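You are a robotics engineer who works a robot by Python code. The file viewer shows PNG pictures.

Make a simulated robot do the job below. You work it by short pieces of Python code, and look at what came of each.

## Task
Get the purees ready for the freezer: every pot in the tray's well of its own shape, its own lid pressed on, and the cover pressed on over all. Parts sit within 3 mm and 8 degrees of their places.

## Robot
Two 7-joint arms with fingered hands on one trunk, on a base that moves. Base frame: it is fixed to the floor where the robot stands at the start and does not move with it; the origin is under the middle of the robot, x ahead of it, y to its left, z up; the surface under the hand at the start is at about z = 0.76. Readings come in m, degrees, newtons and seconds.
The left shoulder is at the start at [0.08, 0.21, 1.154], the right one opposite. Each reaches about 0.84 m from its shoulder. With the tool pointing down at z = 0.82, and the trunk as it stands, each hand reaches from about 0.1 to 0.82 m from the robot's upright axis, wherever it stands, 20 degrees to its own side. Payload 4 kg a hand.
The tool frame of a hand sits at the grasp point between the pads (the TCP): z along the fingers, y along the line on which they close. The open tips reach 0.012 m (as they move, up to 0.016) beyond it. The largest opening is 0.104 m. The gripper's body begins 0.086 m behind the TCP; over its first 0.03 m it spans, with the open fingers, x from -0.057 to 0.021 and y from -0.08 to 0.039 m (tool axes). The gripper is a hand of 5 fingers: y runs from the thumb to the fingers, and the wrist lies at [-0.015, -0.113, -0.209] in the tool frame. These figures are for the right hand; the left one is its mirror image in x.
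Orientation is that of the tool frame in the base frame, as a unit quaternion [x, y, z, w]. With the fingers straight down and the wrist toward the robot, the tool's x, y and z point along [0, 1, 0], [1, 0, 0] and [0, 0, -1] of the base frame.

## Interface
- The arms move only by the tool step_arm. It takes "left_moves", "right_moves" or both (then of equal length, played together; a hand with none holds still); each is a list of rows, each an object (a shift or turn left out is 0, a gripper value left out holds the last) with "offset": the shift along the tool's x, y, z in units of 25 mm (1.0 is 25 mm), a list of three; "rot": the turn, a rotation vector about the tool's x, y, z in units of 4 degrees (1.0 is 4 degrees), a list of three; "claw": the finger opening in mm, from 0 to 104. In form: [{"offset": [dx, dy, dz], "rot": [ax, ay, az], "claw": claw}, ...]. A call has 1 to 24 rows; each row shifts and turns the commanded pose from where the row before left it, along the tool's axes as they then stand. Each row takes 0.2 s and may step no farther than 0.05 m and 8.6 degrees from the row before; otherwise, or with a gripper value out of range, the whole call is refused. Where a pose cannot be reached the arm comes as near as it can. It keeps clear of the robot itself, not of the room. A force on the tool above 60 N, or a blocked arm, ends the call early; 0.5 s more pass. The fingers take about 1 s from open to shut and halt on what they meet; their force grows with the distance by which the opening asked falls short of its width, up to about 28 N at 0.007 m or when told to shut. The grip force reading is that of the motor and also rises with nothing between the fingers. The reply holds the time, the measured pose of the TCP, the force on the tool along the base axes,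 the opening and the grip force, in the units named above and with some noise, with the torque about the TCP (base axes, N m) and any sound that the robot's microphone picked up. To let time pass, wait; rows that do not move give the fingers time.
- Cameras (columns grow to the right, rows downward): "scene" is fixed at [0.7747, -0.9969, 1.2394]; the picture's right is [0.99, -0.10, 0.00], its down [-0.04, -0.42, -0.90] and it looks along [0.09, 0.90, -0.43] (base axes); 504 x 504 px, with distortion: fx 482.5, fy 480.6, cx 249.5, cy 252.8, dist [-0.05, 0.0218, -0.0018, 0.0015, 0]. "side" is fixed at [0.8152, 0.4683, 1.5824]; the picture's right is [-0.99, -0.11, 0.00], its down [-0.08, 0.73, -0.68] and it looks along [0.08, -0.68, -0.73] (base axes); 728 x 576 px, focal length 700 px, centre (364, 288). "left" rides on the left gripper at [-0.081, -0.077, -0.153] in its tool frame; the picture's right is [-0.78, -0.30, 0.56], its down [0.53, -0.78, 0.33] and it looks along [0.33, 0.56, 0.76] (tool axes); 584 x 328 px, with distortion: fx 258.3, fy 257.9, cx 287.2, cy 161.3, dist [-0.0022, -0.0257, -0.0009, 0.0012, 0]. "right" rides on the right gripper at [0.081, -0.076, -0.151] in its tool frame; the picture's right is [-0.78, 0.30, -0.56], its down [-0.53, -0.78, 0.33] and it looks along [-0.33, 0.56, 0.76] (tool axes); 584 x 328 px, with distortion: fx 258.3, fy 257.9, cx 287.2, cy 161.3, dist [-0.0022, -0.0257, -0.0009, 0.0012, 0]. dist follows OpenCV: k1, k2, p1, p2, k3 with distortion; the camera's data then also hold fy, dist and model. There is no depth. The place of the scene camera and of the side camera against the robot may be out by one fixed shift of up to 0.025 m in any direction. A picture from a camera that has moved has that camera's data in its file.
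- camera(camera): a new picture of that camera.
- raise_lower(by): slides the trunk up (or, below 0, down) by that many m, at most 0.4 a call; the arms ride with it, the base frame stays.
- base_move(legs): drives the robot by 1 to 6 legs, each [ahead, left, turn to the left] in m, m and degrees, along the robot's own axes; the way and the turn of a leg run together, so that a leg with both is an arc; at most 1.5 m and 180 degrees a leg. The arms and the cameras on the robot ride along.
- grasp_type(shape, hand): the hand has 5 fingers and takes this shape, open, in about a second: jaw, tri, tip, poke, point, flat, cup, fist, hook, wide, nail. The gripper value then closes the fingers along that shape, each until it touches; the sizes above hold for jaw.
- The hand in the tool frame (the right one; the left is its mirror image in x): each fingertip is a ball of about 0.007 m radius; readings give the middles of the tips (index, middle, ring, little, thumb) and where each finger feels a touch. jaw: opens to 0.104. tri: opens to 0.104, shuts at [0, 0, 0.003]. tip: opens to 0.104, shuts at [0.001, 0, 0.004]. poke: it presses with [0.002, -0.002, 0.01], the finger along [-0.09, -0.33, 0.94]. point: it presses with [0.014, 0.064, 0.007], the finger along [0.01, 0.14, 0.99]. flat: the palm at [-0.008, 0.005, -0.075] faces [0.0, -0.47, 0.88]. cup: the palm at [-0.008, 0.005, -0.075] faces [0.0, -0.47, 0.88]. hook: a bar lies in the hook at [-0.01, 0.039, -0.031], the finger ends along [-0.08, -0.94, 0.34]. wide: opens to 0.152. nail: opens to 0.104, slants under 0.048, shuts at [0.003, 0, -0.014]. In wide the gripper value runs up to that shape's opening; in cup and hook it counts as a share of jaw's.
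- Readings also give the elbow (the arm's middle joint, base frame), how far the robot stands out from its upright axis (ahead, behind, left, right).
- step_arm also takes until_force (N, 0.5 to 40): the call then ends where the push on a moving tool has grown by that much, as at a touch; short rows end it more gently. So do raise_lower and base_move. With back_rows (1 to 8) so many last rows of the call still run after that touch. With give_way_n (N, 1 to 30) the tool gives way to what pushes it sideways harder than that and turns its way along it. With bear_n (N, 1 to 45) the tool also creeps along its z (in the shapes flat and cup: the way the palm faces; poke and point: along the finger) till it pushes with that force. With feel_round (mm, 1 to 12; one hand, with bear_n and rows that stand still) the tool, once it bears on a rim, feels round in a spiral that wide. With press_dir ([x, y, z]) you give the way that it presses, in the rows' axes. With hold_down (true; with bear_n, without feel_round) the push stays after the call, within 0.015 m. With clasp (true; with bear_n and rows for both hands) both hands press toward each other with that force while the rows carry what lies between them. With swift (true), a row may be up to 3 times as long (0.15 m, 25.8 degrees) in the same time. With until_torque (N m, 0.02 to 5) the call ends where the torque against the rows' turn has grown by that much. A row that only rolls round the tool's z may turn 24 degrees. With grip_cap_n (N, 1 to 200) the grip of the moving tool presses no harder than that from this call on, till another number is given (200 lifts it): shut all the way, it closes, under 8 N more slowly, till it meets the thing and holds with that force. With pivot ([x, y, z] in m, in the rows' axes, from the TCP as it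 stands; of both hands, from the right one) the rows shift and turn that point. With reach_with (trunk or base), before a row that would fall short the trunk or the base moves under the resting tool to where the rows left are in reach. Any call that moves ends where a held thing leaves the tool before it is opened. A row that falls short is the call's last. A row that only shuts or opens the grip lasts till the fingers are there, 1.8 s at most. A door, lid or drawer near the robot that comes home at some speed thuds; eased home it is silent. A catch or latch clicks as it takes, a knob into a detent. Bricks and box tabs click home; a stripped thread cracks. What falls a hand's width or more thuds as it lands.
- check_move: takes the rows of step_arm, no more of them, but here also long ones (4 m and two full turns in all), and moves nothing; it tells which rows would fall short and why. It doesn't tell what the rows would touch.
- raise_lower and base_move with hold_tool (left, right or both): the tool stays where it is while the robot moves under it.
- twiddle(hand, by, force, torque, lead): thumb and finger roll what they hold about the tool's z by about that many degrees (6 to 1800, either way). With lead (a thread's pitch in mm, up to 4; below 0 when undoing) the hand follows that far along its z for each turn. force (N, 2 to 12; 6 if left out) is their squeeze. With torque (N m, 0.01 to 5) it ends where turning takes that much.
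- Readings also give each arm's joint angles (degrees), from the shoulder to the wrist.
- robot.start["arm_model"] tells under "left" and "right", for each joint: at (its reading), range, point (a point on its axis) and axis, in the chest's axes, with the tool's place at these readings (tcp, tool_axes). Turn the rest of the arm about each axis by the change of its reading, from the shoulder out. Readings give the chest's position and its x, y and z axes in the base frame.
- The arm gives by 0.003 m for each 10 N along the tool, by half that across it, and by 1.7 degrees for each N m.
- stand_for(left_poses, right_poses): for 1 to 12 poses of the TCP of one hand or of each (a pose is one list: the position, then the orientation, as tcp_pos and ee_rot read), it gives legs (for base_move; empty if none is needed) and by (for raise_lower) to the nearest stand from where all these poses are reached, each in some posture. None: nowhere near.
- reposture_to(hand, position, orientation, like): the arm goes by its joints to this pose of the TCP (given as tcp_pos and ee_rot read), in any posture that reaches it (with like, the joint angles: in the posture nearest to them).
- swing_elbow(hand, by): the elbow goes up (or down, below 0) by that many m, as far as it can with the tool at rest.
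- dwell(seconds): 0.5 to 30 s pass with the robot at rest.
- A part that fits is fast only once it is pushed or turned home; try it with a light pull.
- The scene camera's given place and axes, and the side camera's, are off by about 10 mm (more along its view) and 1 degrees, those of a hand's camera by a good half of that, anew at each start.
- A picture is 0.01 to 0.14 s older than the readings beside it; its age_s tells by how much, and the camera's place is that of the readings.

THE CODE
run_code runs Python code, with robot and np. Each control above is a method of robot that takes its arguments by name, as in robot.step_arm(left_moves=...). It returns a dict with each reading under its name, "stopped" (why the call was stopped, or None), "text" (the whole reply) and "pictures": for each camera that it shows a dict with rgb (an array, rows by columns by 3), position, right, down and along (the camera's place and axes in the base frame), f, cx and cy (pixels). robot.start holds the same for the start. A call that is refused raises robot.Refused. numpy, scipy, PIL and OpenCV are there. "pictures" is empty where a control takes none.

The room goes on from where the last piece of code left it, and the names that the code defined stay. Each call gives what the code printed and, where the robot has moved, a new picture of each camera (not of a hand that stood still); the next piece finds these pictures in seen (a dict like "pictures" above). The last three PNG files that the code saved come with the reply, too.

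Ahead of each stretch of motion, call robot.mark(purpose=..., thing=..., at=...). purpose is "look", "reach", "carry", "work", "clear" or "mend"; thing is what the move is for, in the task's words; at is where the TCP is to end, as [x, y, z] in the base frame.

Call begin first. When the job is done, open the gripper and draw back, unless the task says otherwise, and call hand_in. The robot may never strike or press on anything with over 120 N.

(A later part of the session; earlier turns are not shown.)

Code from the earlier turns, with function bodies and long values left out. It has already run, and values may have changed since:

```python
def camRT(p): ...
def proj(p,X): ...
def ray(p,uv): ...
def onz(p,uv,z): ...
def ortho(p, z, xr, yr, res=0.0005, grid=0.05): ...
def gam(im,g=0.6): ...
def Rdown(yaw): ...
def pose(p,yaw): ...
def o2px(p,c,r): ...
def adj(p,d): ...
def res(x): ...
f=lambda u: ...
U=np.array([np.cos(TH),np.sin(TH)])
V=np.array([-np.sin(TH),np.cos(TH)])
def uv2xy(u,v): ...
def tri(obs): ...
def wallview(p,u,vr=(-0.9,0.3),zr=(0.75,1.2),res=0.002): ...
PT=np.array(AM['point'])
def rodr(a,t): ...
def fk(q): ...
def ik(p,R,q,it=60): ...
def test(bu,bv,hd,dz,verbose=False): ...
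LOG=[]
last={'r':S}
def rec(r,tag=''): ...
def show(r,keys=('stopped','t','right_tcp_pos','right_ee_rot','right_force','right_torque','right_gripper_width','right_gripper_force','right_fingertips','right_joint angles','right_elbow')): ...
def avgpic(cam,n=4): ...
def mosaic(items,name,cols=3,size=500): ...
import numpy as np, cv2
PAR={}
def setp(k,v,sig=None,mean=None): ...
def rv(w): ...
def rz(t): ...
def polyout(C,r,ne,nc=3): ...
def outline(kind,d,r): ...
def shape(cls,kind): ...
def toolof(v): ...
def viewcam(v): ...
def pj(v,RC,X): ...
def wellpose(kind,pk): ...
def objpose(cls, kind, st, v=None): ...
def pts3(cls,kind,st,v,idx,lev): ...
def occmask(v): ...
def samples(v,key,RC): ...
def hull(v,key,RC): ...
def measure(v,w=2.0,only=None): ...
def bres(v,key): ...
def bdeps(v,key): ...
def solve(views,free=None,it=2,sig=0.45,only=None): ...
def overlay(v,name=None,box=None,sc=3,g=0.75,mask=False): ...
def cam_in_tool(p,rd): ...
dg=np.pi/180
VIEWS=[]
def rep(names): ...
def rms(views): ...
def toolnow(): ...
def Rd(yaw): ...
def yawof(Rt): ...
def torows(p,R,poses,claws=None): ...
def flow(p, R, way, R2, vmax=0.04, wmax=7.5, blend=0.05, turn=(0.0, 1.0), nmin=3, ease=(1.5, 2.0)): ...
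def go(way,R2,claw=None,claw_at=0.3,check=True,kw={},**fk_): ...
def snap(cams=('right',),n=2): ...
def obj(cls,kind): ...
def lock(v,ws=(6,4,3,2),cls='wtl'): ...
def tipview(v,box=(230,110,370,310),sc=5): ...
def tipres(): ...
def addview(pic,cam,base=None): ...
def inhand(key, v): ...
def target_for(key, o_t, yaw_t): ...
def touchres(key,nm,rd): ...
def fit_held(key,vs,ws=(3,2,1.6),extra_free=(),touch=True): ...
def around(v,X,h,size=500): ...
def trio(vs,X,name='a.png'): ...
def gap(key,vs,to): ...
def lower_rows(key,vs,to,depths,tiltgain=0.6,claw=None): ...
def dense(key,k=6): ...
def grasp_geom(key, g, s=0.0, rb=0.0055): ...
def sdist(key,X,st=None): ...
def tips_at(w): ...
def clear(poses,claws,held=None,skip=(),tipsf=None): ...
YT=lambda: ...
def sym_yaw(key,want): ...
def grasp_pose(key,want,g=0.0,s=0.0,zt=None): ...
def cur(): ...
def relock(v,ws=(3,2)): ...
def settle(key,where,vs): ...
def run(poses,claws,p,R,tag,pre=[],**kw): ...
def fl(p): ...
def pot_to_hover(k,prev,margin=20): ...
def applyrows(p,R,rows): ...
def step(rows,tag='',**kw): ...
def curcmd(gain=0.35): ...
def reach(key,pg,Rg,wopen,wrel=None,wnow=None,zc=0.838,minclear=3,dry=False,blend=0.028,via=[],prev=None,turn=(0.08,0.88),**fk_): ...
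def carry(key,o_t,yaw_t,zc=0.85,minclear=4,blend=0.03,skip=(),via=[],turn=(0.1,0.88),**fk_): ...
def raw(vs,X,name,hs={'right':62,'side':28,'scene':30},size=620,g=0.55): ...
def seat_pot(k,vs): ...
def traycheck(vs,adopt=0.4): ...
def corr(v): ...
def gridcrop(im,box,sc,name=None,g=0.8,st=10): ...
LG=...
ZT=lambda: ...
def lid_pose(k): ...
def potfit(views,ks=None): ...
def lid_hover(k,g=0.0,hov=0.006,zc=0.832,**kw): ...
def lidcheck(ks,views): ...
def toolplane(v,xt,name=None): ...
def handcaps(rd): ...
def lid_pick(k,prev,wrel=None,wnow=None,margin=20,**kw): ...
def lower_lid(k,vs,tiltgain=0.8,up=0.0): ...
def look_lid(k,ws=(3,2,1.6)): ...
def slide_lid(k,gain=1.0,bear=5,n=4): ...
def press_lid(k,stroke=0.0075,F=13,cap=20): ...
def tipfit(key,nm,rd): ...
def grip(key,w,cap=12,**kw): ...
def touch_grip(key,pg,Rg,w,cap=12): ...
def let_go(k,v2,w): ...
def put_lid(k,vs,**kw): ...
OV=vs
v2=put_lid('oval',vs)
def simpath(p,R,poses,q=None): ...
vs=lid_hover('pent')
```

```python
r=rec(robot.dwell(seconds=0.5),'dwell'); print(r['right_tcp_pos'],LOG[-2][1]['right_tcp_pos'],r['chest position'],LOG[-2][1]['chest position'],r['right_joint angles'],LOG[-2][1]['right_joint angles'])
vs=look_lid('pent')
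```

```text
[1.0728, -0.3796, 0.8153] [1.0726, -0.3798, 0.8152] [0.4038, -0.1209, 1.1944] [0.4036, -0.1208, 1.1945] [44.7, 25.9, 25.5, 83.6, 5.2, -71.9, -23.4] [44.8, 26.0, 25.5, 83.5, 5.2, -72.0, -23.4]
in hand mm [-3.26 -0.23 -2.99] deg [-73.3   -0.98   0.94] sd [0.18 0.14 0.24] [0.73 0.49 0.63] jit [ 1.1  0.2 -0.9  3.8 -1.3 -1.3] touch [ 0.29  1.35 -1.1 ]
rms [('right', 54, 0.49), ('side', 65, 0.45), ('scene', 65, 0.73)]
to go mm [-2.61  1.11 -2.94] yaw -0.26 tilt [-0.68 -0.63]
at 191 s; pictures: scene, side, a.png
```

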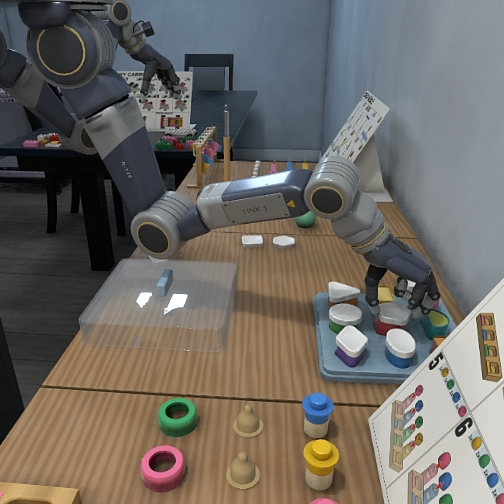

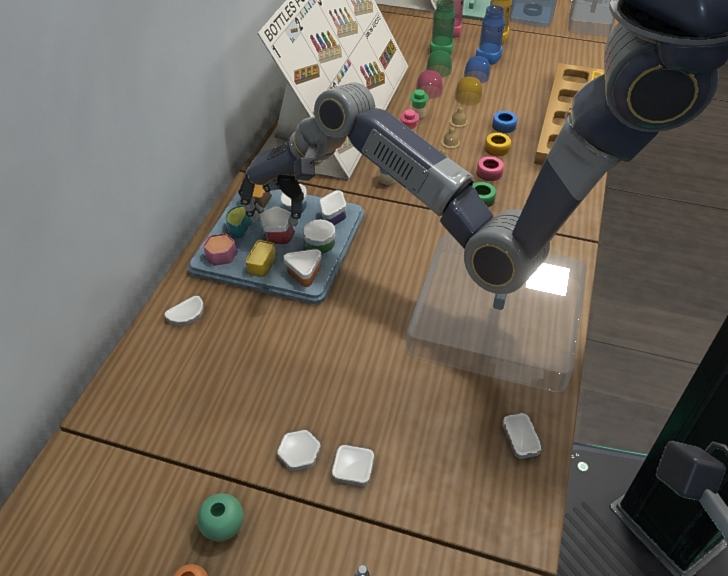

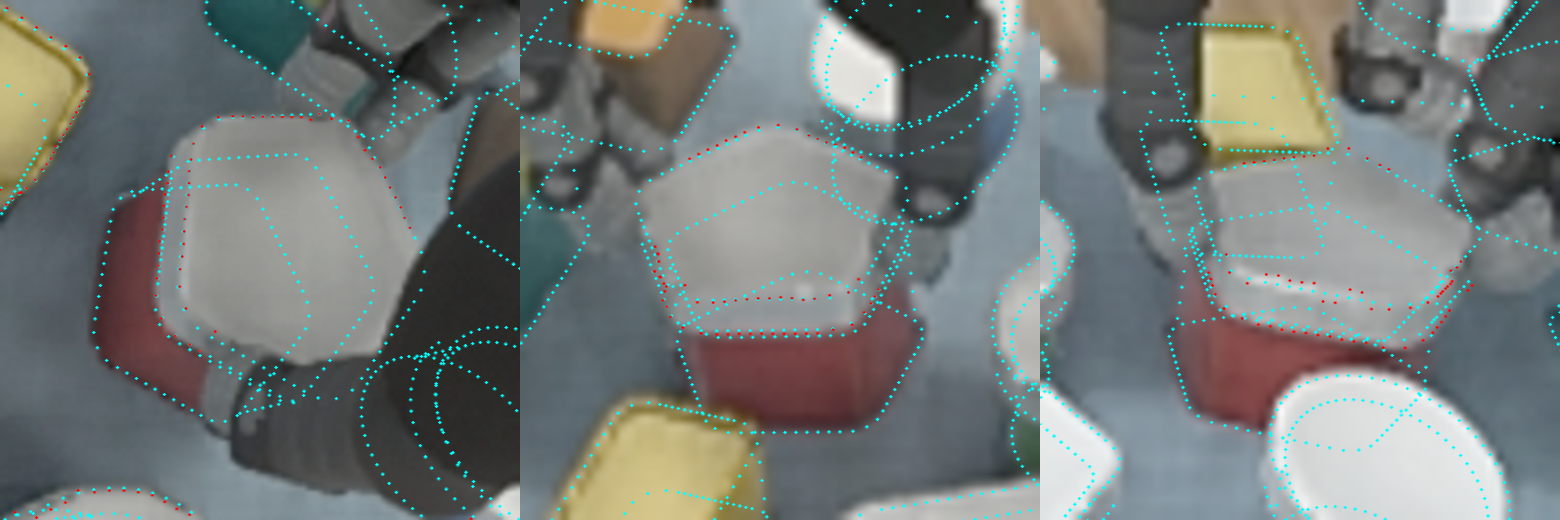

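```python
def lower_lid(k,vs,tiltgain=0.8,up=0.0,gain=0.87):
    key=('l',k); d=gap(key,vs,('p',k))[0]; h=-d[2]
    dep=([(-h,0.5*gain),(-h,gain)] if h<0.004 else [(-h*0.85,0.7*gain),(-max(h*0.55,0.003),gain)])+[(-0.0018,gain)]+[(-0.0018+0.0014*i,gain) for i in range(1,8)]
    rows,pt,poses=lower_rows(key,vs,('p',k),dep,tiltgain=tiltgain)
    r=step(rows,'lid',until_force=4); print(r['right_force'],r.get('right_touch'))
    return look_lid(k)
v2=put_lid('pent',vs)
```

```text
to go mm [-2.61  1.11 -2.94] yaw -0.26 tilt [-0.68 -0.63]
to go mm [-2.61  1.11 -2.94] yaw -0.26 tilt [-0.68 -0.63]
STOPPED: stopped in row 10 (right hand): the force on the tool changed by as much as was asked; the
[0.2, -0.1, 1.4] [[0.0053, 0.0233, 0.0046], [-0.0069, 0.0242, 0.0041], None, None, [-0.0007, -0.0268, 0.0033]]
in hand mm [-3.38 -0.55 -2.57] deg [-72.42  -1.29   0.68] sd [0.17 0.13 0.22] [0.72 0.47 0.6 ] jit [ 0.1 -0.3 -0.8  3.9  0.7 -3.9] touch [ 0.6   1.42 -1.14]
rms [('right', 53, 0.46), ('side', 66, 0.47), ('scene', 59, 0.54)]
to go mm [ 0.71 -1.13  3.94] yaw -0.59 tilt [-0.2   0.12]
TEXT: ['heard: snap']
F [-1.4, -0.4, 13.3] dz -1.6 width 0.0416 20.1 [[0.0074, 0.0218, 0.0029], [-0.006, 0.0236, 0.0044], None, None, [-0.0011, -0.0276, 0.0028]] t 195.1
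snap True
in hand mm [-3.88 -0.33 -0.47] deg [-72.22  -1.45   1.36] sd [0.18 0.13 0.23] [0.74 0.48 0.59] jit [ 0.9 -0.  -0.9  4.2  0.6 -3.3] touch [ 0.88  0.99 -0.89]
rms [('right', 53, 0.45), ('side', 56, 0.41), ('scene', 51, 0.5)]
to go mm [ 0.5  -0.98  4.11] yaw -0.63 tilt [0.05 0.35]
at 195 s; pictures: scene, right, side, a.png
```

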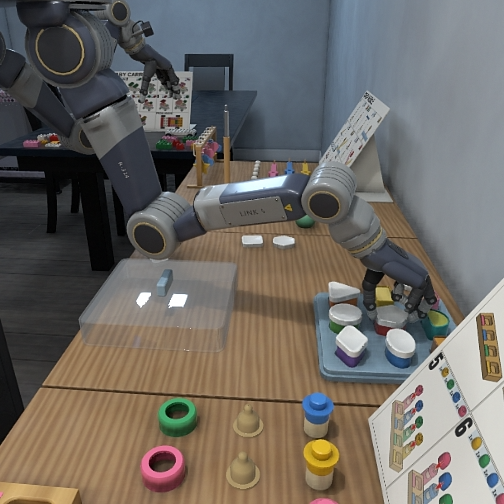

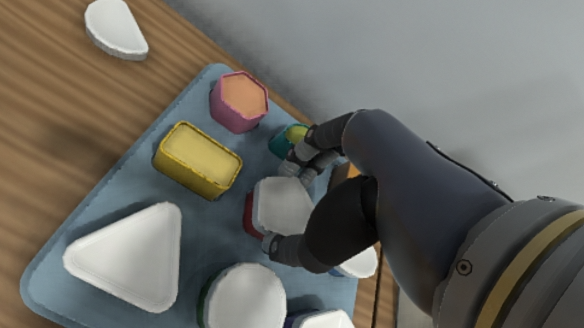

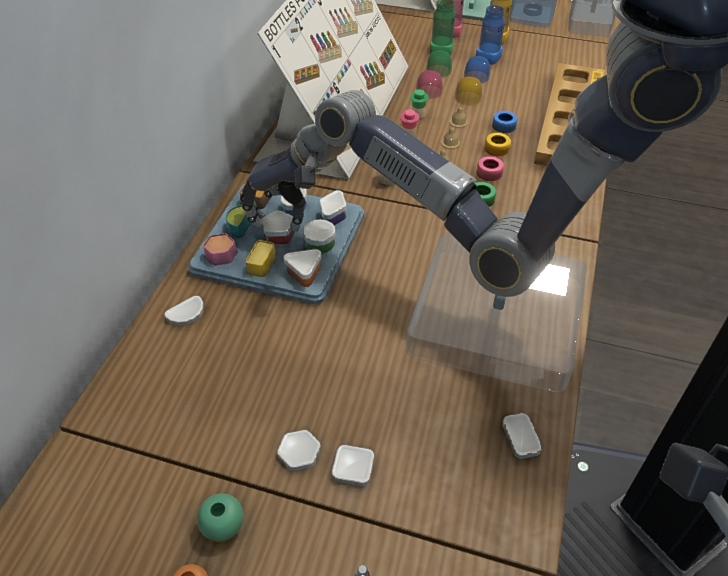

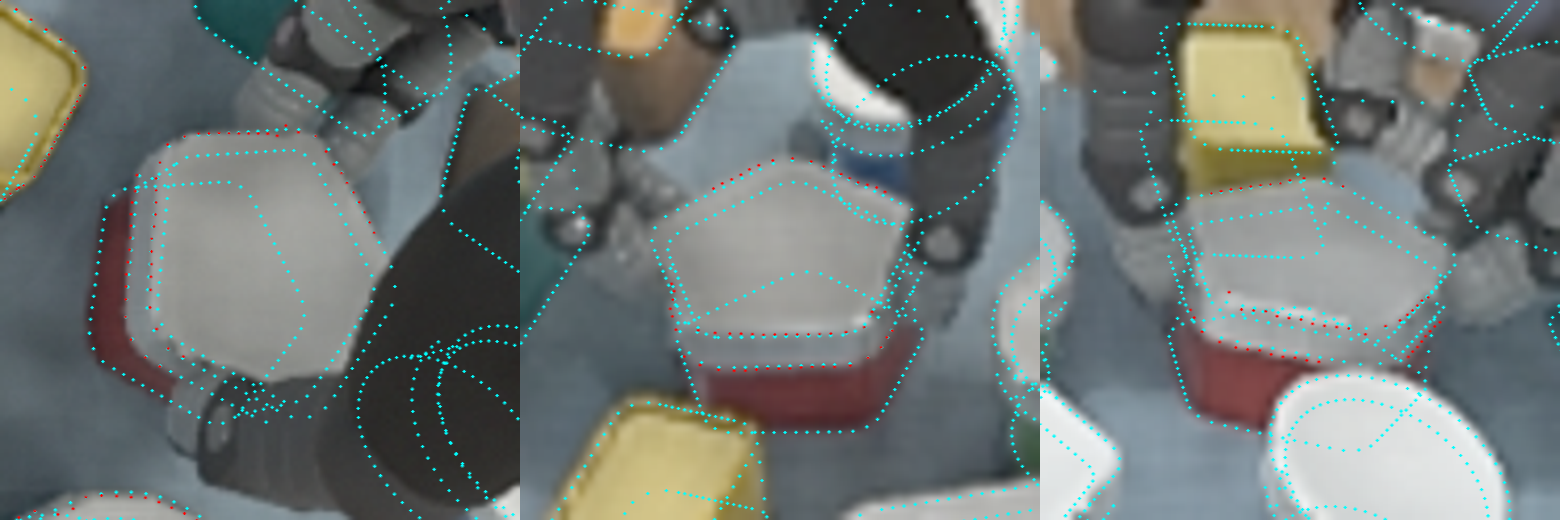

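```python
let_go('pent',v2,55)
vg=lid_pick('rect',('l','pent'),wnow=55,margin=20,minclear=1)
vs=lid_hover('rect',hov=0.0075)
```

```text
let go dz -0.5 [-0.4, -0.1, -0.3] None
  seen-cmd deg [ 0.42 -0.02 -0.09]
clear {'p_pent': 3.3, 'l_circ': 4.7, 'p_half': 6.6, 'l_rect': 9.2}
reach rows 17 t 201.1 elbow [ 0.381 -0.333  1.007] chest z 1.195 F [-0.2, 0.2, -0.2] joints [18.0, -49.0, -38.0, 124.0, -53.0, -53.0, 44.0]
  landed mm [-0.4 -1.3  1. ] deg [ 0.13 -0.03 -0.09] reading [-0.  -1.3  2.8]
STOPPED: stopped in row 5 (right hand): the force on the tool changed by as much as was asked; the 
touch at [ 0.1 -1.8  1.1] [0.1, 0.4, 0.6] [None, [-0.0131, 0.0331, 0.0115], None, None, [0.0048, -0.0394, 0.0114]]
width 0.0306 expected 32.4 force 11.5 touch [[0.0099, 0.0175, 0.0051], [-0.0088, 0.0159, 0.004], None, None, [0.0003, -0.0206, 0.0034]]
in hand mm [-2.84  0.42 -2.67] deg [0.7  0.09 1.36] sd [0.43 0.26 0.75] [0.78 1.06 0.98] jit [ 0.3 -0.2 -0.7  0.6 -1.7 -3.3] touch [ 2.67  0.81 -0.09]
rms [('right', 57, 0.45)]
  seen-cmd deg [ 0.14  0.03 -0.28]
clear {'l_pent': 14.6, 'l_tri': 15.0, 'p_hex': 18.1, 'c_cover': 18.5}
carry rows 18 t 208.8 elbow [ 0.688 -0.234  0.909] chest z 1.1949 F [0.0, -0.5, 0.5] joints [43.0, 22.0, 10.0, 88.0, -2.0, -71.0, -3.0]
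  landed mm [-2.1 -0.2  0.2] deg [ 0.05 -0.52  0.22] reading [-2.5 -0.4  1.9]
width 0.0291 11.7 [[0.0093, 0.0149, 0.0041], [-0.0085, 0.0159, 0.0044], None, None, [-0.0009, -0.0197, 0.0034]]
in hand mm [-3.03 -0.25 -3.25] deg [2.78 0.85 1.68] sd [0.19 0.15 0.29] [0.51 0.48 0.85] jit [ 0.8 -0.3 -0.1  0.6 -5.1  1.2] touch [ 0.55  0.69 -1.16]
rms [('right', 55, 0.43), ('side', 61, 0.42), ('scene', 58, 0.36)]
to go mm [ 2.25  0.76 -7.02] yaw -2.31 tilt [-0.31 -0.9 ]
at 209 s; pictures: scene, right, side, b.png, a.png
```

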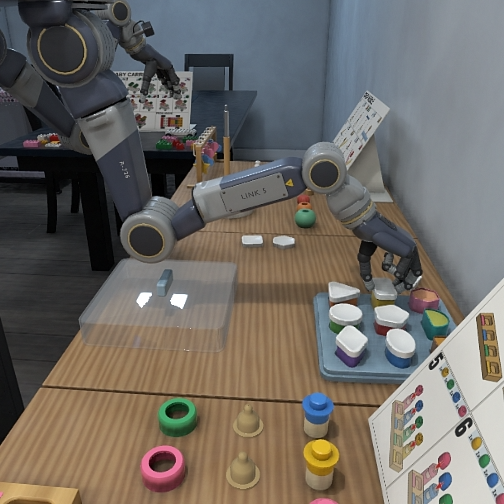

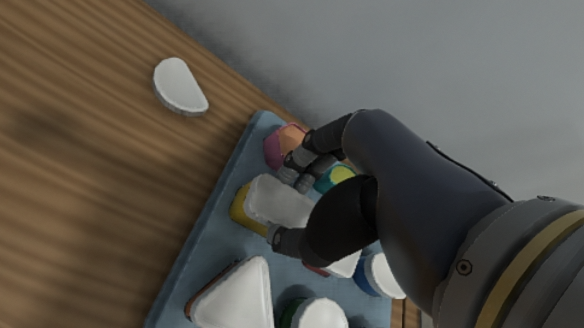

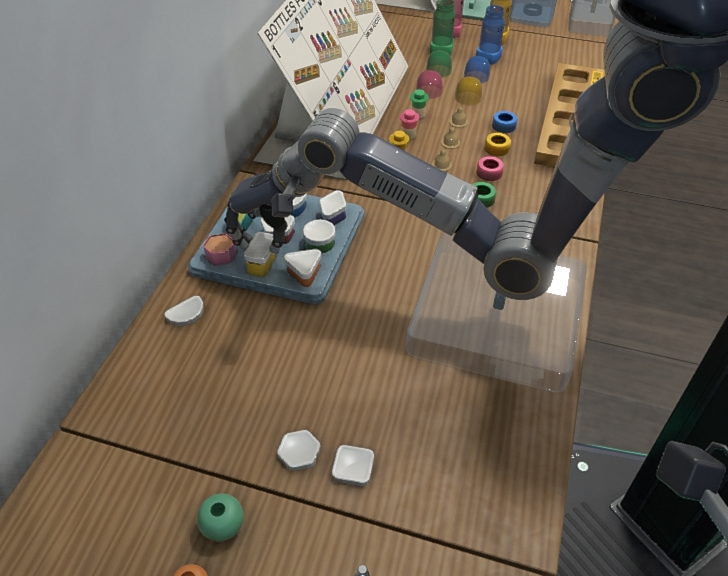

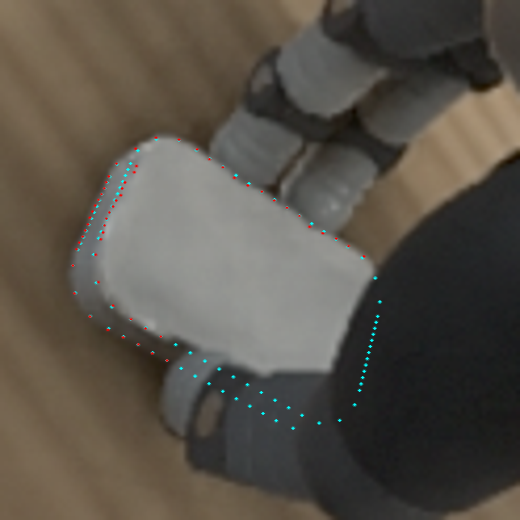

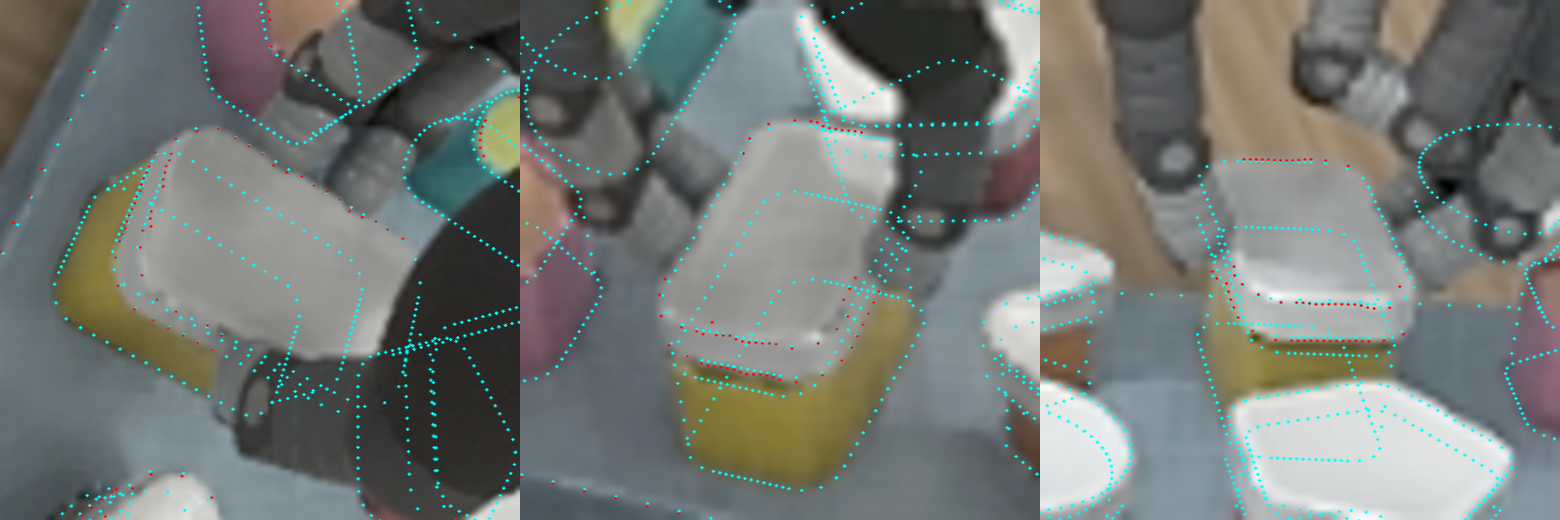

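```python
v2=put_lid('rect',vs,gain=0.75)
```

```text
to go mm [ 2.25  0.76 -7.02] yaw -2.31 tilt [-0.31 -0.9 ]
to go mm [ 2.25  0.76 -7.02] yaw -2.31 tilt [-0.31 -0.9 ]
STOPPED: stopped in row 10 (right hand): the force on the tool changed by as much as was asked; the
[0.0, 0.3, 1.7] [[0.0083, 0.0148, 0.0038], [-0.0084, 0.0159, 0.0039], None, None, [0.0006, -0.0195, 0.0037]]
in hand mm [-3.32  0.06 -2.95] deg [1.94 0.84 1.97] sd [0.24 0.16 0.39] [0.6  0.69 0.9 ] jit [-0.2 -0.5 -0.2 -0.8 -3.8 -1.2] touch [ 0.57  1.11 -1.72]
rms [('right', 53, 0.5), ('side', 49, 0.39), ('scene', 39, 0.29)]
to go mm [-0.15 -1.09  3.97] yaw 0.28 tilt [ 0.27 -0.41]
TEXT: ['heard: snap']
F [-4.2, -1.5, 13.9] dz -1.2 width 0.0285 20.2 [[0.0079, 0.0132, 0.0027], [-0.0086, 0.0151, 0.0024], None, None, [-0.0005, -0.0211, 0.0033]] t 213.0
snap True
in hand mm [-4.05 -0.4  -1.35] deg [2.46 0.99 2.1 ] sd [0.24 0.16 0.39] [0.6 0.7 0.9] jit [-0.3  1.  -0.8  0.7 -2.8 -1.1] touch [-0.2   0.97 -0.88]
rms [('right', 56, 0.46), ('side', 47, 0.42), ('scene', 37, 0.28)]
to go mm [-0.5  -0.9   4.39] yaw -0.22 tilt [ 0.13 -0.53]
at 213 s; pictures: scene, right, side, a.png
```

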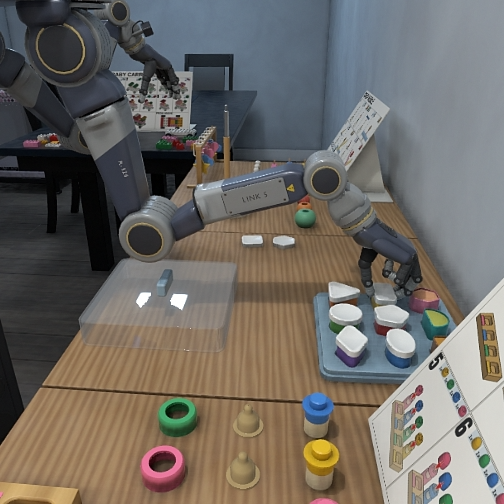

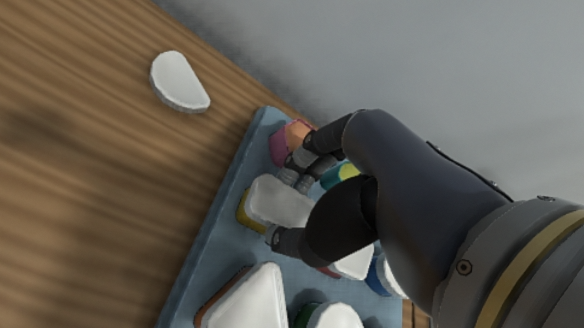

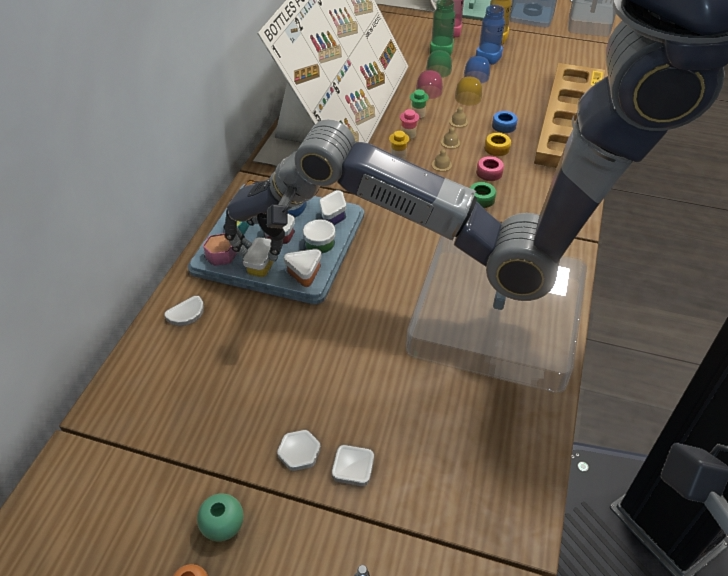

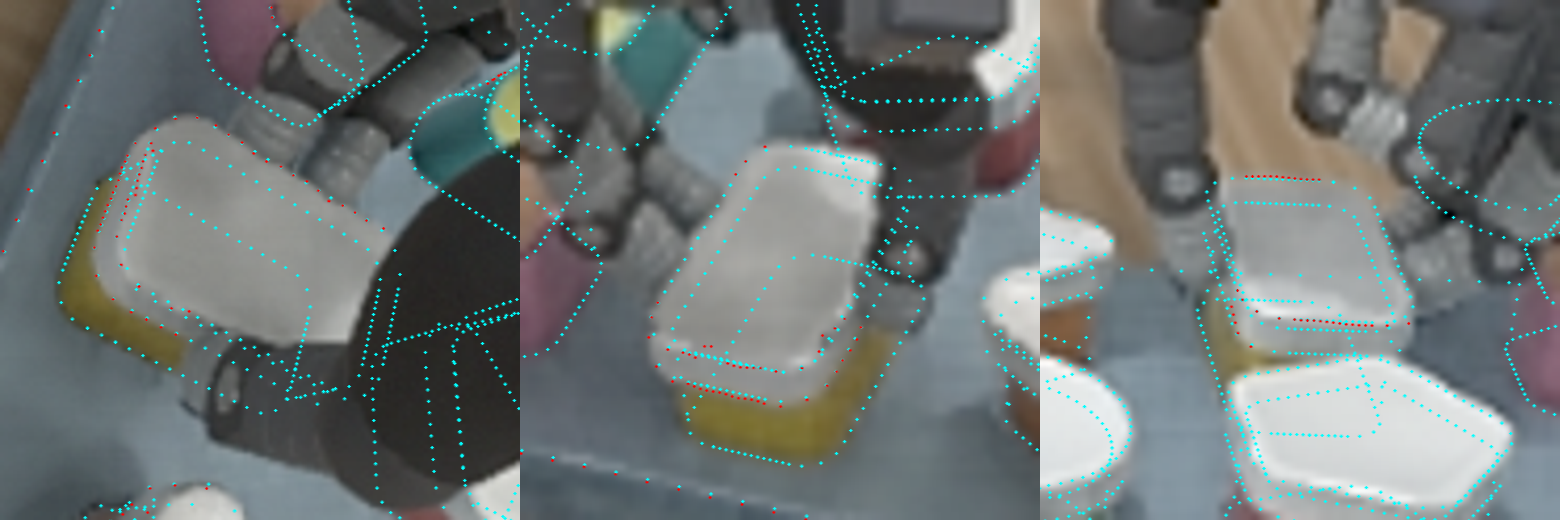

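```python
let_go('rect',v2,42)
key=('l','half'); P,N=shape(*key)
def normals(g,s):
    Pd=dense(key)@rz(g*dg)[:2,:2]; c,w,ys=grasp_geom(key,g*dg,s); out=[]
    for lat,y in zip((0.0088,-0.0089,0.0005),ys):
        t=np.array([y,s+lat]); i=np.linalg.norm(Pd-t,axis=1).argmin(); d=t-Pd[i]; out.append(round(np.degrees(np.arctan(d[1]/d[0]))))
    return out,round(w,1),np.round(np.array(ys)*1000,1)
op,yp=obj('p','half'); ol,yl=obj('l','half'); print(ol,np.degrees(yl))
for g in (-62,-68,-74):
    for s in (-0.004,-0.002,0,0.002,0.004): print(g,s,normals(g,s))
    pg,Rg,w,yo=grasp_pose(key,137,g,0.0,zt=ZT()); c=grasp_geom(key,g*dg,0)[0]; pp=np.r_[op[:2]+rz(yp)[:2,:2]@c,op[2]+0.005]; Rp=Rd(yp+g*dg)
    print(' pick',clear([(pg,Rg)],[w+18]),' put',clear([(pp,Rp)],[w+11],skip=[('p','half')]))
print('table back edge',[onz(corr(x_),np.array(u,float),PAR['ztab'][0])[:2]@U for x_,u in ((VIEWS[6],(200,49)),(VIEWS[0],(100,372)),(VIEWS[0],(62,428)))])
```

```text
let go dz 0.5 [0.8, -0.2, -0.1] None
[ 1.1743 -0.2011  0.7684] 137.11293475733282
-62 -0.004 ([24, -7, 18], np.float64(51.9), array([ 27.7,  30.5, -37.2]))
-62 -0.002 ([29, -4, 15], np.float64(52.1), array([ 26.8,  30.7, -37.8]))
-62 0 ([30, 4, -6], np.float64(51.7), array([ 25.7,  30.7, -38. ]))
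-62 0.002 ([32, 2, -8], np.float64(50.8), array([ 24.5,  30.6, -37.8]))
-62 0.004 ([36, 9, -9], np.float64(49.7), array([ 23. ,  30.4, -37.5]))
 pick {'l_half': 5.1, 'tray': 23.0, 'wall': 24.0, 'p_hex': 35.2}  put {'p_sq': 6.6, 'p_hex': 9.3, 'tray': 19.0, 'wall': 23.7}
-68 -0.004 ([24, -7, 0], np.float64(53.4), array([ 28.5,  31.6, -37.8]))
-68 -0.002 ([29, 0, -1], np.float64(53.0), array([ 27.6,  31.7, -37.8]))
-68 0 ([34, 3, -3], np.float64(52.4), array([ 26.5,  31.7, -37.8]))
-68 0.002 ([32, 5, -19], np.float64(51.2), array([ 25.1,  31.6, -37.3]))
-68 0.004 ([36, 8, -19], np.float64(49.6), array([ 23.6,  31.4, -36.6]))
 pick {'l_half': 5.0, 'tray': 24.0, 'wall': 26.1, 'p_hex': 36.3}  put {'p_sq': 5.4, 'p_hex': 5.6, 'wall': 11.3, 'tray': 19.0}
-74 -0.004 ([26, -5, 4], np.float64(54.2), array([ 29.4,  32.6, -37.7]))
-74 -0.002 ([32, -2, -12], np.float64(53.5), array([ 28.4,  32.7, -37.4]))
-74 0 ([33, 1, -12], np.float64(52.4), array([ 27.3,  32.7, -36.9]))
-74 0.002 ([36, 3, -24], np.float64(51.0), array([ 25.9,  32.6, -36.3]))
-74 0.004 ([40, 11, -23], np.float64(49.3), array([ 24.3,  32.4, -35.5]))
 pick {'l_half': 4.9, 'wall': 25.8, 'tray': 26.2, 'p_hex': 39.8}  put {'wall': -0.6, 'p_hex': 2.8, 'p_sq': 4.5, 'tray': 19.0}
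table back edge [np.float64(1.2679085023315873), np.float64(1.2602526536964778), np.float64(1.2596056842893733)]
at 215 s; pictures: scene, right, side
```

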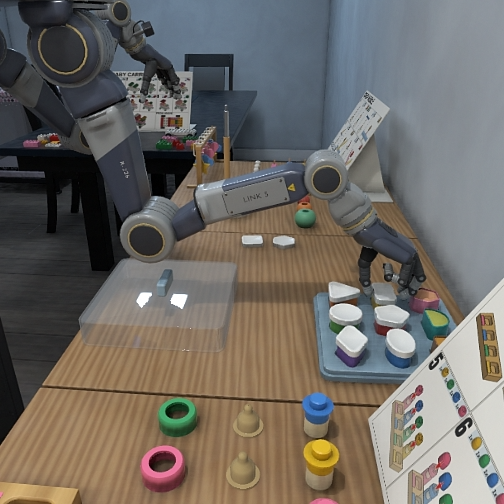

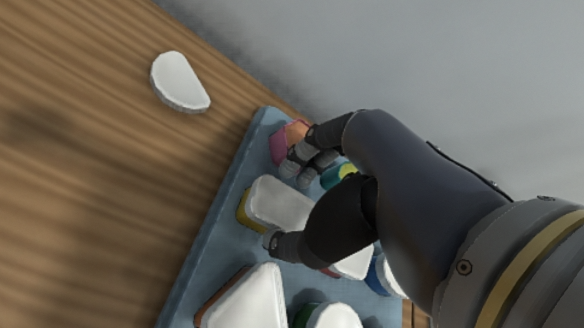

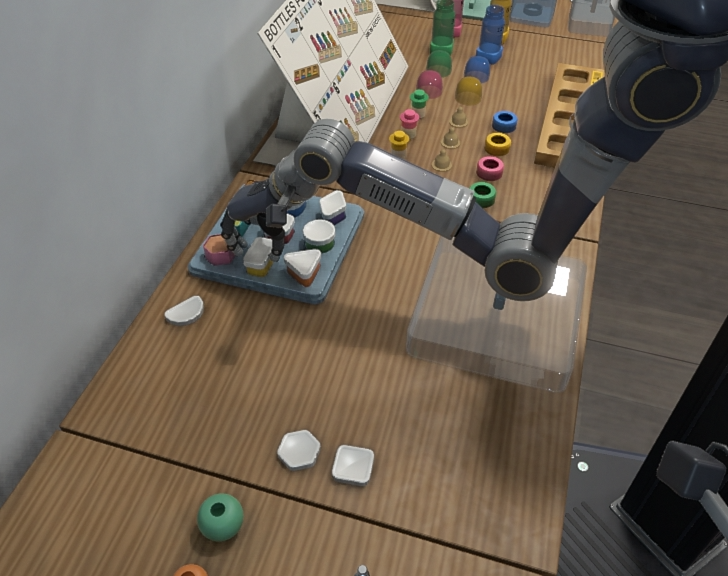

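```python
LG['half']=(137,-62,-0.001)
vg=lid_pick('half',('l','rect'),wnow=42,margin=24,minclear=2,wmax=8.3)
```

```text
seen-cmd deg [ 0.07 -0.33  0.14]
clear {'p_rect': 2.5, 'p_hex': 4.6, 'l_tri': 6.9, 'l_half': 9.3}
Traceback (most recent call last):
  File "code60", line 3, in <module>
    vg=lid_pick('half',('l','rect'),wnow=42,margin=24,minclear=2,wmax=8.3)
  File "code46", line 16, in lid_pick
    reach(key,pg+[0,0,0.006],Rg,w+margin,wrel=wrel,wnow=wnow,prev=prev,zc=0.836,**kw)
    ~~~~~^^^^^^^^^^^^^^^^^^^^^^^^^^^^^^^^^^^^^^^^^^^^^^^^^^^^^^^^^^^^^^^^^^^^^^^^^^^^
  File "code25", line 28, in reach
    r=run(poses,claws,p,R,'reach'); v=snap(('right',),2)[0]; v['near']=[key]; relock(v,(4,3,2)); Rt,pt=toolof(v)
  File "code23", line 18, in run
    assert c.startswith('every row'),c
           ~~~~~~~~~~~~^^^^^^^^^^^^^
AssertionError: right hand would fall short: row 14 (row 14: joint 4 at its end (1 is at the shoulder); short by 0.01 m and 0.0 degrees; the last pose is in reach with the trunk moved by -0.05 m; with reach_with the robot looks for a place from which the rows are in reach)
at 215 s; pictures: scene, side
```

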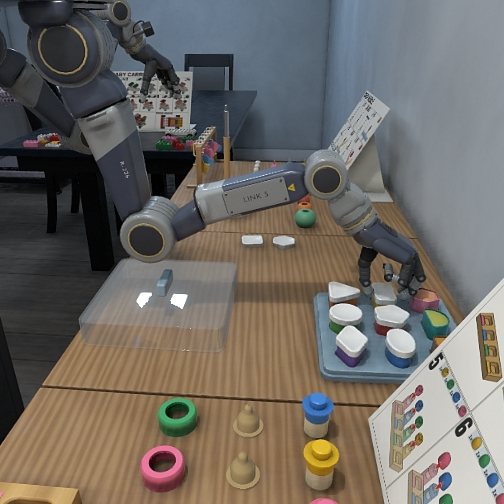

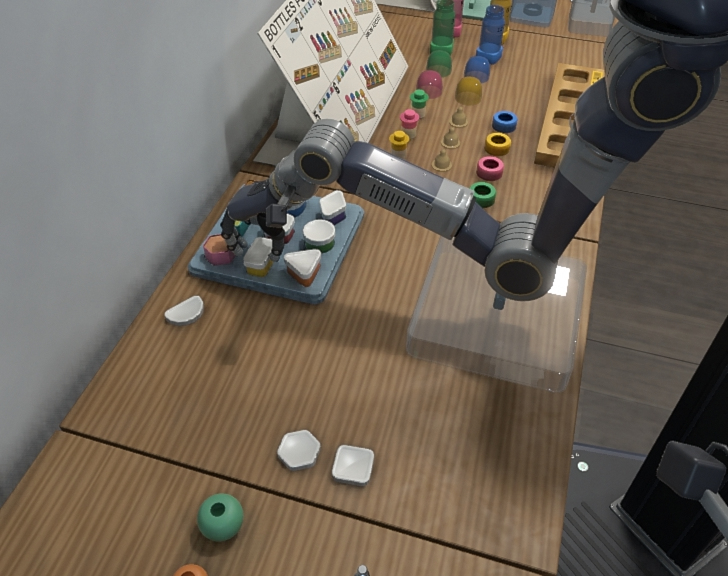

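```python
def wallimg(v,u,vr=(-0.36,0.25),zr=(0.80,1.0),res=0.002):
    vs_=np.arange(vr[1],vr[0],-res); zs=np.arange(zr[1],zr[0],-res); Z,Vv=np.meshgrid(zs,vs_,indexing='ij'); RC=viewcam(v)
    X=np.stack([u*U[0]+Vv*V[0],u*U[1]+Vv*V[1],Z],-1); uv=pj(v,RC,X).astype(np.float32); Y=(X-RC[1])@RC[0].T
    g=np.log(v['pic']['f32'].mean(-1)+1).astype(np.float32); M=cv2.dilate(occmask(v),np.ones((15,15),np.uint8))
    ok=(cv2.remap((1-M).astype(np.float32),uv[...,0],uv[...,1],cv2.INTER_LINEAR)>0.99)&(Y[...,2]>0.03)&(np.hypot(Y[...,0],Y[...,1])<1.3*Y[...,2])
    w=cv2.remap(g,uv[...,0],uv[...,1],cv2.INTER_LINEAR); m=ok.astype(np.float32); bl=lambda s:cv2.GaussianBlur(w*m,(0,0),s)/(cv2.GaussianBlur(m,(0,0),s)+1e-6)
    return np.clip(bl(1.5)-bl(5),-0.006,0.006),cv2.erode(ok.astype(np.uint8),np.ones((9,9),np.uint8))>0
cand=[VIEWS[0],VIEWS[1],VIEWS[5],VIEWS[6],VIEWS[10],OV[0]]
for u in np.arange(1.26,1.33,0.006):
    W=[wallimg(x_,u) for x_ in cand]; o=[]
    for i,j in ((0,1),(0,2),(0,3),(0,4),(2,3),(3,4),(3,5),(2,4)):
        m=W[i][1]&W[j][1]; o.append(round(float(np.corrcoef(W[i][0][m],W[j][0][m])[0,1]),2) if m.sum()>300 else None)
    print(round(u,3),o)
rd=last['r']; sh=np.array(rd['chest position'])+np.array(rd['chest axes']).T@[0.0767,-0.21,0]
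for g in (-62,-66,-68,-70,-72):
    pg,Rg,w,yo=grasp_pose(key,137,g,-0.002,zt=ZT()); c=grasp_geom(key,g*dg,-0.002)[0]; pp=np.r_[op[:2]+rz(yp)[:2,:2]@c,op[2]+0.005]; Rp=Rd(yp+g*dg)
    print(g,np.linalg.norm(pg+Rg@[-0.015,-0.1134,-0.2092]-sh).round(4),np.linalg.norm(pp+Rp@[-0.015,-0.1134,-0.2092]-sh).round(4),clear([(pp,Rp)],[w+11],skip=[('p','half')]))
print(np.linalg.norm(PT[3]-PT[1]),np.linalg.norm(PT[5]-PT[3]))
```

```text
1.26 [0.59, None, 0.33, -0.15, None, None, None, None]
1.266 [0.59, None, 0.3, 0.05, None, None, None, None]
1.272 [0.57, None, 0.3, 0.4, None, 0.27, None, None]
1.278 [0.3, None, 0.35, 0.71, None, 0.3, None, None]
1.284 [0.51, None, 0.5, 0.72, None, 0.37, None, None]
1.29 [0.35, None, 0.5, 0.44, None, 0.39, 0.51, None]
1.296 [-0.1, None, 0.38, 0.13, None, 0.18, 0.16, None]
1.302 [0.04, None, 0.26, -0.05, None, -0.02, -0.16, None]
1.308 [0.02, None, 0.17, -0.03, None, -0.09, -0.25, None]
1.314 [0.07, None, 0.1, 0.06, None, -0.11, -0.22, None]
1.32 [0.0, None, 0.04, 0.12, None, -0.02, -0.07, None]
1.326 [-0.01, None, 0.02, 0.15, None, 0.11, 0.08, None]
-62 0.6102 0.5246 {'p_sq': 5.7, 'p_hex': 11.1, 'tray': 19.0, 'wall': 25.3}
-66 0.6025 0.5314 {'p_sq': 5.0, 'p_hex': 8.4, 'wall': 17.1, 'tray': 19.0}
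-68 0.5987 0.5349 {'p_sq': 4.7, 'p_hex': 7.2, 'wall': 13.0, 'tray': 19.0}
-70 0.5949 0.5385 {'p_sq': 4.4, 'p_hex': 6.0, 'wall': 9.1, 'tray': 19.0}
-72 0.5912 0.5421 {'p_sq': 4.1, 'p_hex': 4.9, 'wall': 5.2, 'tray': 19.0}
0.3006865643822484 0.3007146321681071
at 215 s; pictures: none, as the robot has not moved
```

```python
LG['half']=(137,-70,-0.003); print(normals(-70,-0.003))
vg=lid_pick('half',('l','rect'),wnow=42,margin=24,minclear=2,wmax=8.3)
show(last['r'])
```

```text
([26, -2, 4], np.float64(53.4), array([ 28.4,  32. , -37.8]))
  seen-cmd deg [ 0.05 -0.21  0.09]
clear {'p_rect': 2.5, 'p_hex': 4.6, 'l_tri': 6.8, 'l_half': 9.6}
reach rows 13 t 218.1 elbow [ 0.851 -0.271  1.038] chest z 1.1945 F [0.6, -0.4, -0.2] joints [48.0, 62.0, 4.0, 15.0, 35.0, -72.0, -88.0]
  landed mm [-1.4 -2.3  1.5] deg [-0.13  0.28  0.1 ] reading [-1.1 -3.5  0.5]
STOPPED: stopped in row 4 (right hand): the force on the tool changed by as much as was asked; the 
touch at [0.9 0.5 0.8] [-0.6, -0.6, 0.6] [None, [-0.0125, 0.0461, 0.0118], None, None, None]
width 0.0508 expected 53.4 force 12.1 touch [[0.0074, 0.0255, 0.0063], [-0.0077, 0.0263, 0.0038], None, None, [0.0018, -0.0331, 0.004]]
in hand mm [ 0.94  4.31 -3.36] deg [64.52 -0.89  0.62] sd [0.26 0.24 0.5 ] [0.53 0.87 0.68] jit [ 0.4  2.3 -0.2  0.  -0.   0. ] touch [ 1.71 -0.1   1.76]
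rms [('right', 71, 0.31)]
{'stopped': None, 't': 220.8, 'right_tcp_pos': [1.177, -0.2045, 0.7721], 'right_ee_rot': [0.198, 0.98, 0.001, 0.001], 'right_force': [1.2, -0.7, 3.9], 'right_torque': [-0.02, 0.04, -0.04], 'right_gripper_width': 0.0508, 'right_gripper_force': 12.1, 'right_fingertips': [[0.009, 0.0289, 0.0033], [-0.0094, 0.0321, 0.0034], [-0.0248, -0.0072, -0.06], [-0.0357, -0.008, -0.0653], [-0.0004, -0.036, 0.0038]], 'right_joint angles': [48.2, 63.8, 3.7, 10.4, 35.6, -69.1, -89.1], 'right_elbow': [0.8566, -0.2698, 1.0463]}
at 221 s; pictures: scene, right, side, b.png
```

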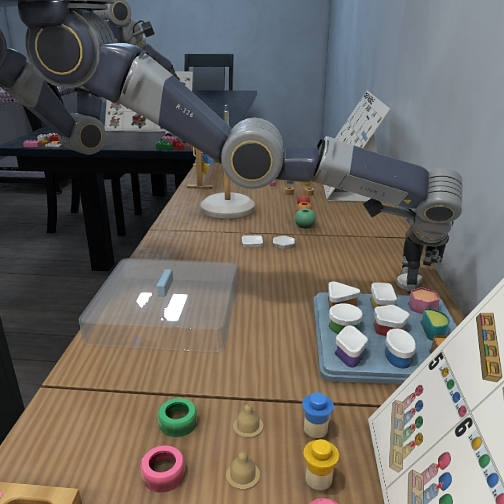

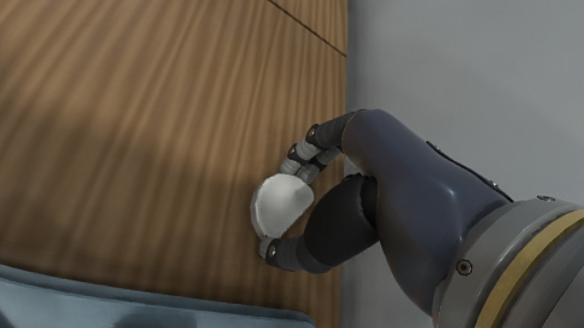

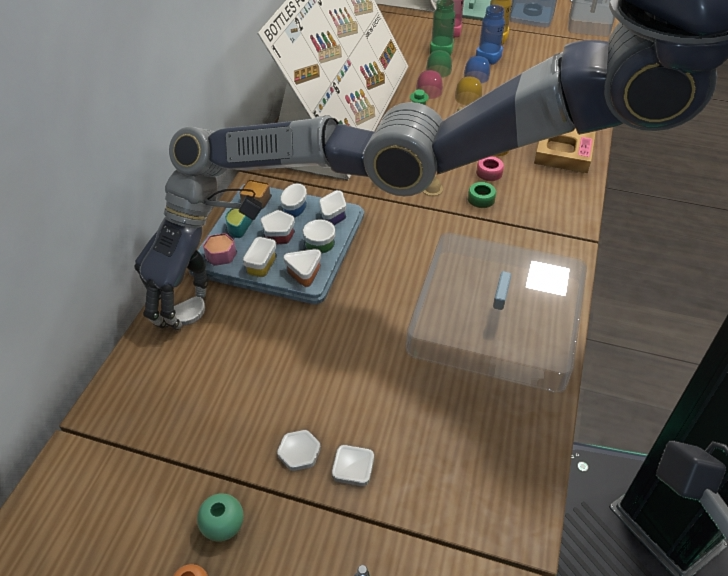

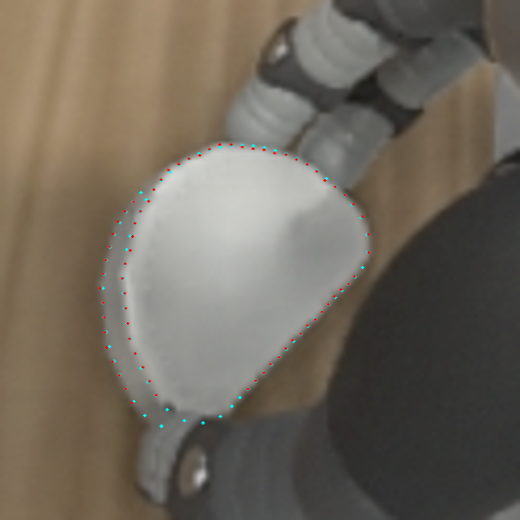

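```python
p,R=cur(); op,yp=obj('p','half'); mid=np.r_[(p[:2]+op[:2])/2-0.03*U,0.838]
vs=lid_hover('half',g=-65,hov=0.0075,zc=0.836,via=[mid],wmax=8.4,turn=(0.08,0.9))
```

```text
seen-cmd deg [-0.35  0.25  0.15]
clear {'p_sq': 15.9, 'p_hex': 19.6, 'wall': 21.1, 'l_rect': 21.9}
carry rows 21 t 225.5 elbow [ 0.793 -0.227  0.97 ] chest z 1.1945 F [-0.6, 0.2, -0.5] joints [40.0, 45.0, 14.0, 54.0, -43.0, -80.0, 64.0]
  landed mm [-1.5 -0.8 -1.4] deg [-0.15  0.15 -0.09] reading [-1.  -0.6 -0.7]
width 0.0503 12.8 [[0.006, 0.0245, 0.0043], [-0.0074, 0.0268, 0.0041], None, None, [0.0011, -0.0309, 0.0031]]
in hand mm [ 0.22  4.62 -2.98] deg [64.38 -1.23  0.66] sd [0.19 0.15 0.29] [0.52 0.84 0.7 ] jit [-2.2 -0.2 -0.3 -3.6  0.8 -3.8] touch [ 0.79  1.15 -0.76]
rms [('right', 71, 0.56), ('side', 56, 0.53), ('scene', 51, 0.7)]
to go mm [ 1.43  0.01 -6.49] yaw 0.23 tilt [0.46 0.22]
at 225 s; pictures: scene, right, side, a.png
```

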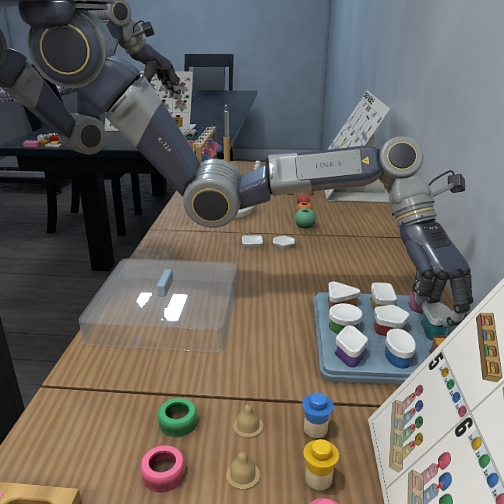

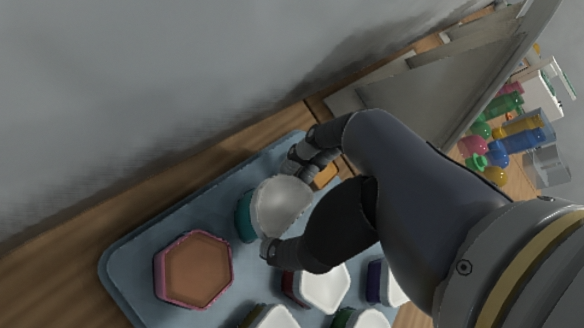

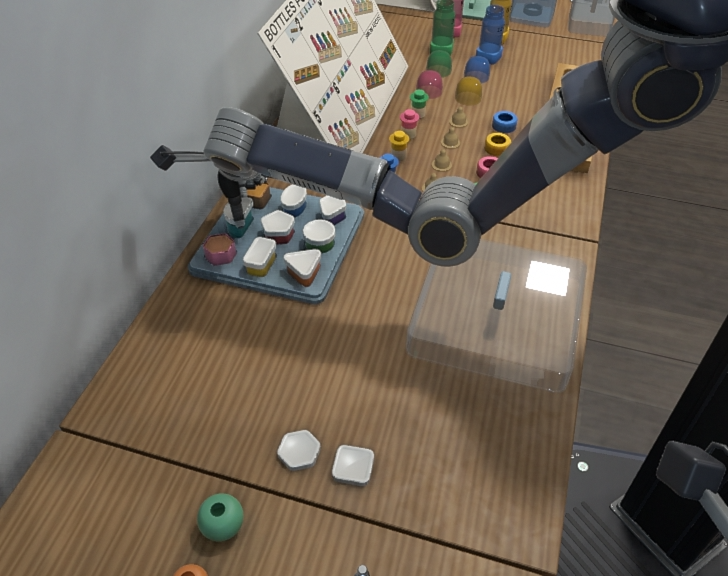

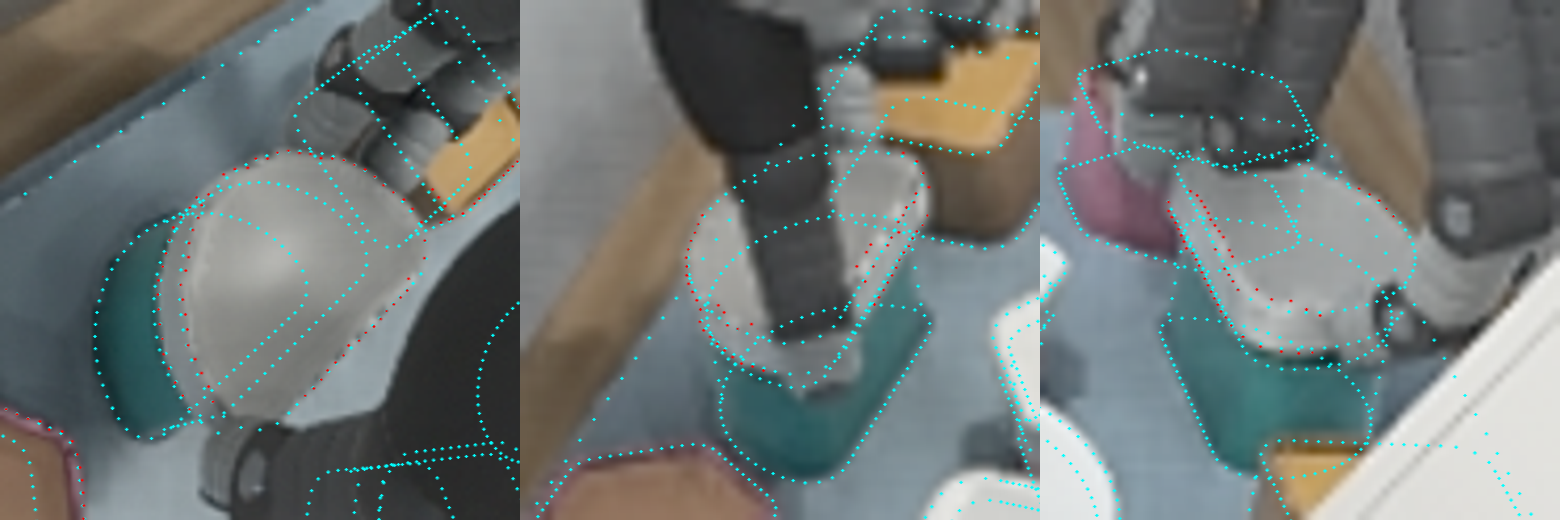

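```python
potfit(vs,['hex','sq'])
v2=put_lid('half',vs,gain=0.7)
```

```text
hex [-0.27  0.32] -0.4 | sq [ 0.37 -0.27] -0.2 | 
to go mm [ 1.43  0.01 -6.49] yaw 0.23 tilt [0.46 0.22]
to go mm [ 1.43  0.01 -6.49] yaw 0.23 tilt [0.46 0.22]
STOPPED: stopped in row 7 (right hand): the force on the tool changed by as much as was asked; the 
[-1.0, 0.3, 2.9] [[0.0054, 0.0247, 0.0032], [-0.0081, 0.0272, 0.0047], None, None, [0.0014, -0.0312, 0.0025]]
in hand mm [ 0.49  4.44 -2.34] deg [64.42  1.12  1.55] sd [0.2  0.16 0.32] [0.52 0.9  0.68] jit [-1.6 -0.2  0.2 -3.6  1.1 -2.5] touch [ 0.55  1.37 -0.5 ]
rms [('right', 70, 0.63), ('side', 56, 0.7), ('scene', 49, 0.48)]
to go mm [ 0.08 -0.06 -1.41] yaw 0.08 tilt [-1.78 -1.5 ]
[0.0, -0.2, 5.0] [[0.0057, 0.025, 0.004], [-0.0075, 0.0284, 0.0033], None, None, [-0.0001, -0.0309, 0.0029]]
in hand mm [ 0.72  3.93 -2.07] deg [65.59  4.4   2.18] sd [0.21 0.15 0.34] [0.54 0.9  0.63] jit [-1.6 -0.6 -0.5 -3.4  0.4 -1.1] touch [ 0.76  2.   -0.33]
rms [('right', 66, 0.67), ('side', 56, 0.69), ('scene', 50, 0.51)]
to go mm [ 0.84 -0.23 -0.21] yaw -1.01 tilt [-4.85 -2.94]
Traceback (most recent call last):
  File "code64", line 3, in <module>
    v2=put_lid('half',vs,gain=0.7)
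  File "code51", line 12, in put_lid
    if last['gap'][0][2]<0.003: raise RuntimeError('lid still on the rim')
                                ^^^^^^^^^^^^^^^^^^^^^^^^^^^^^^^^^^^^^^^^^^
RuntimeError: lid still on the rim
at 229 s; pictures: scene, right, side, a.png
```

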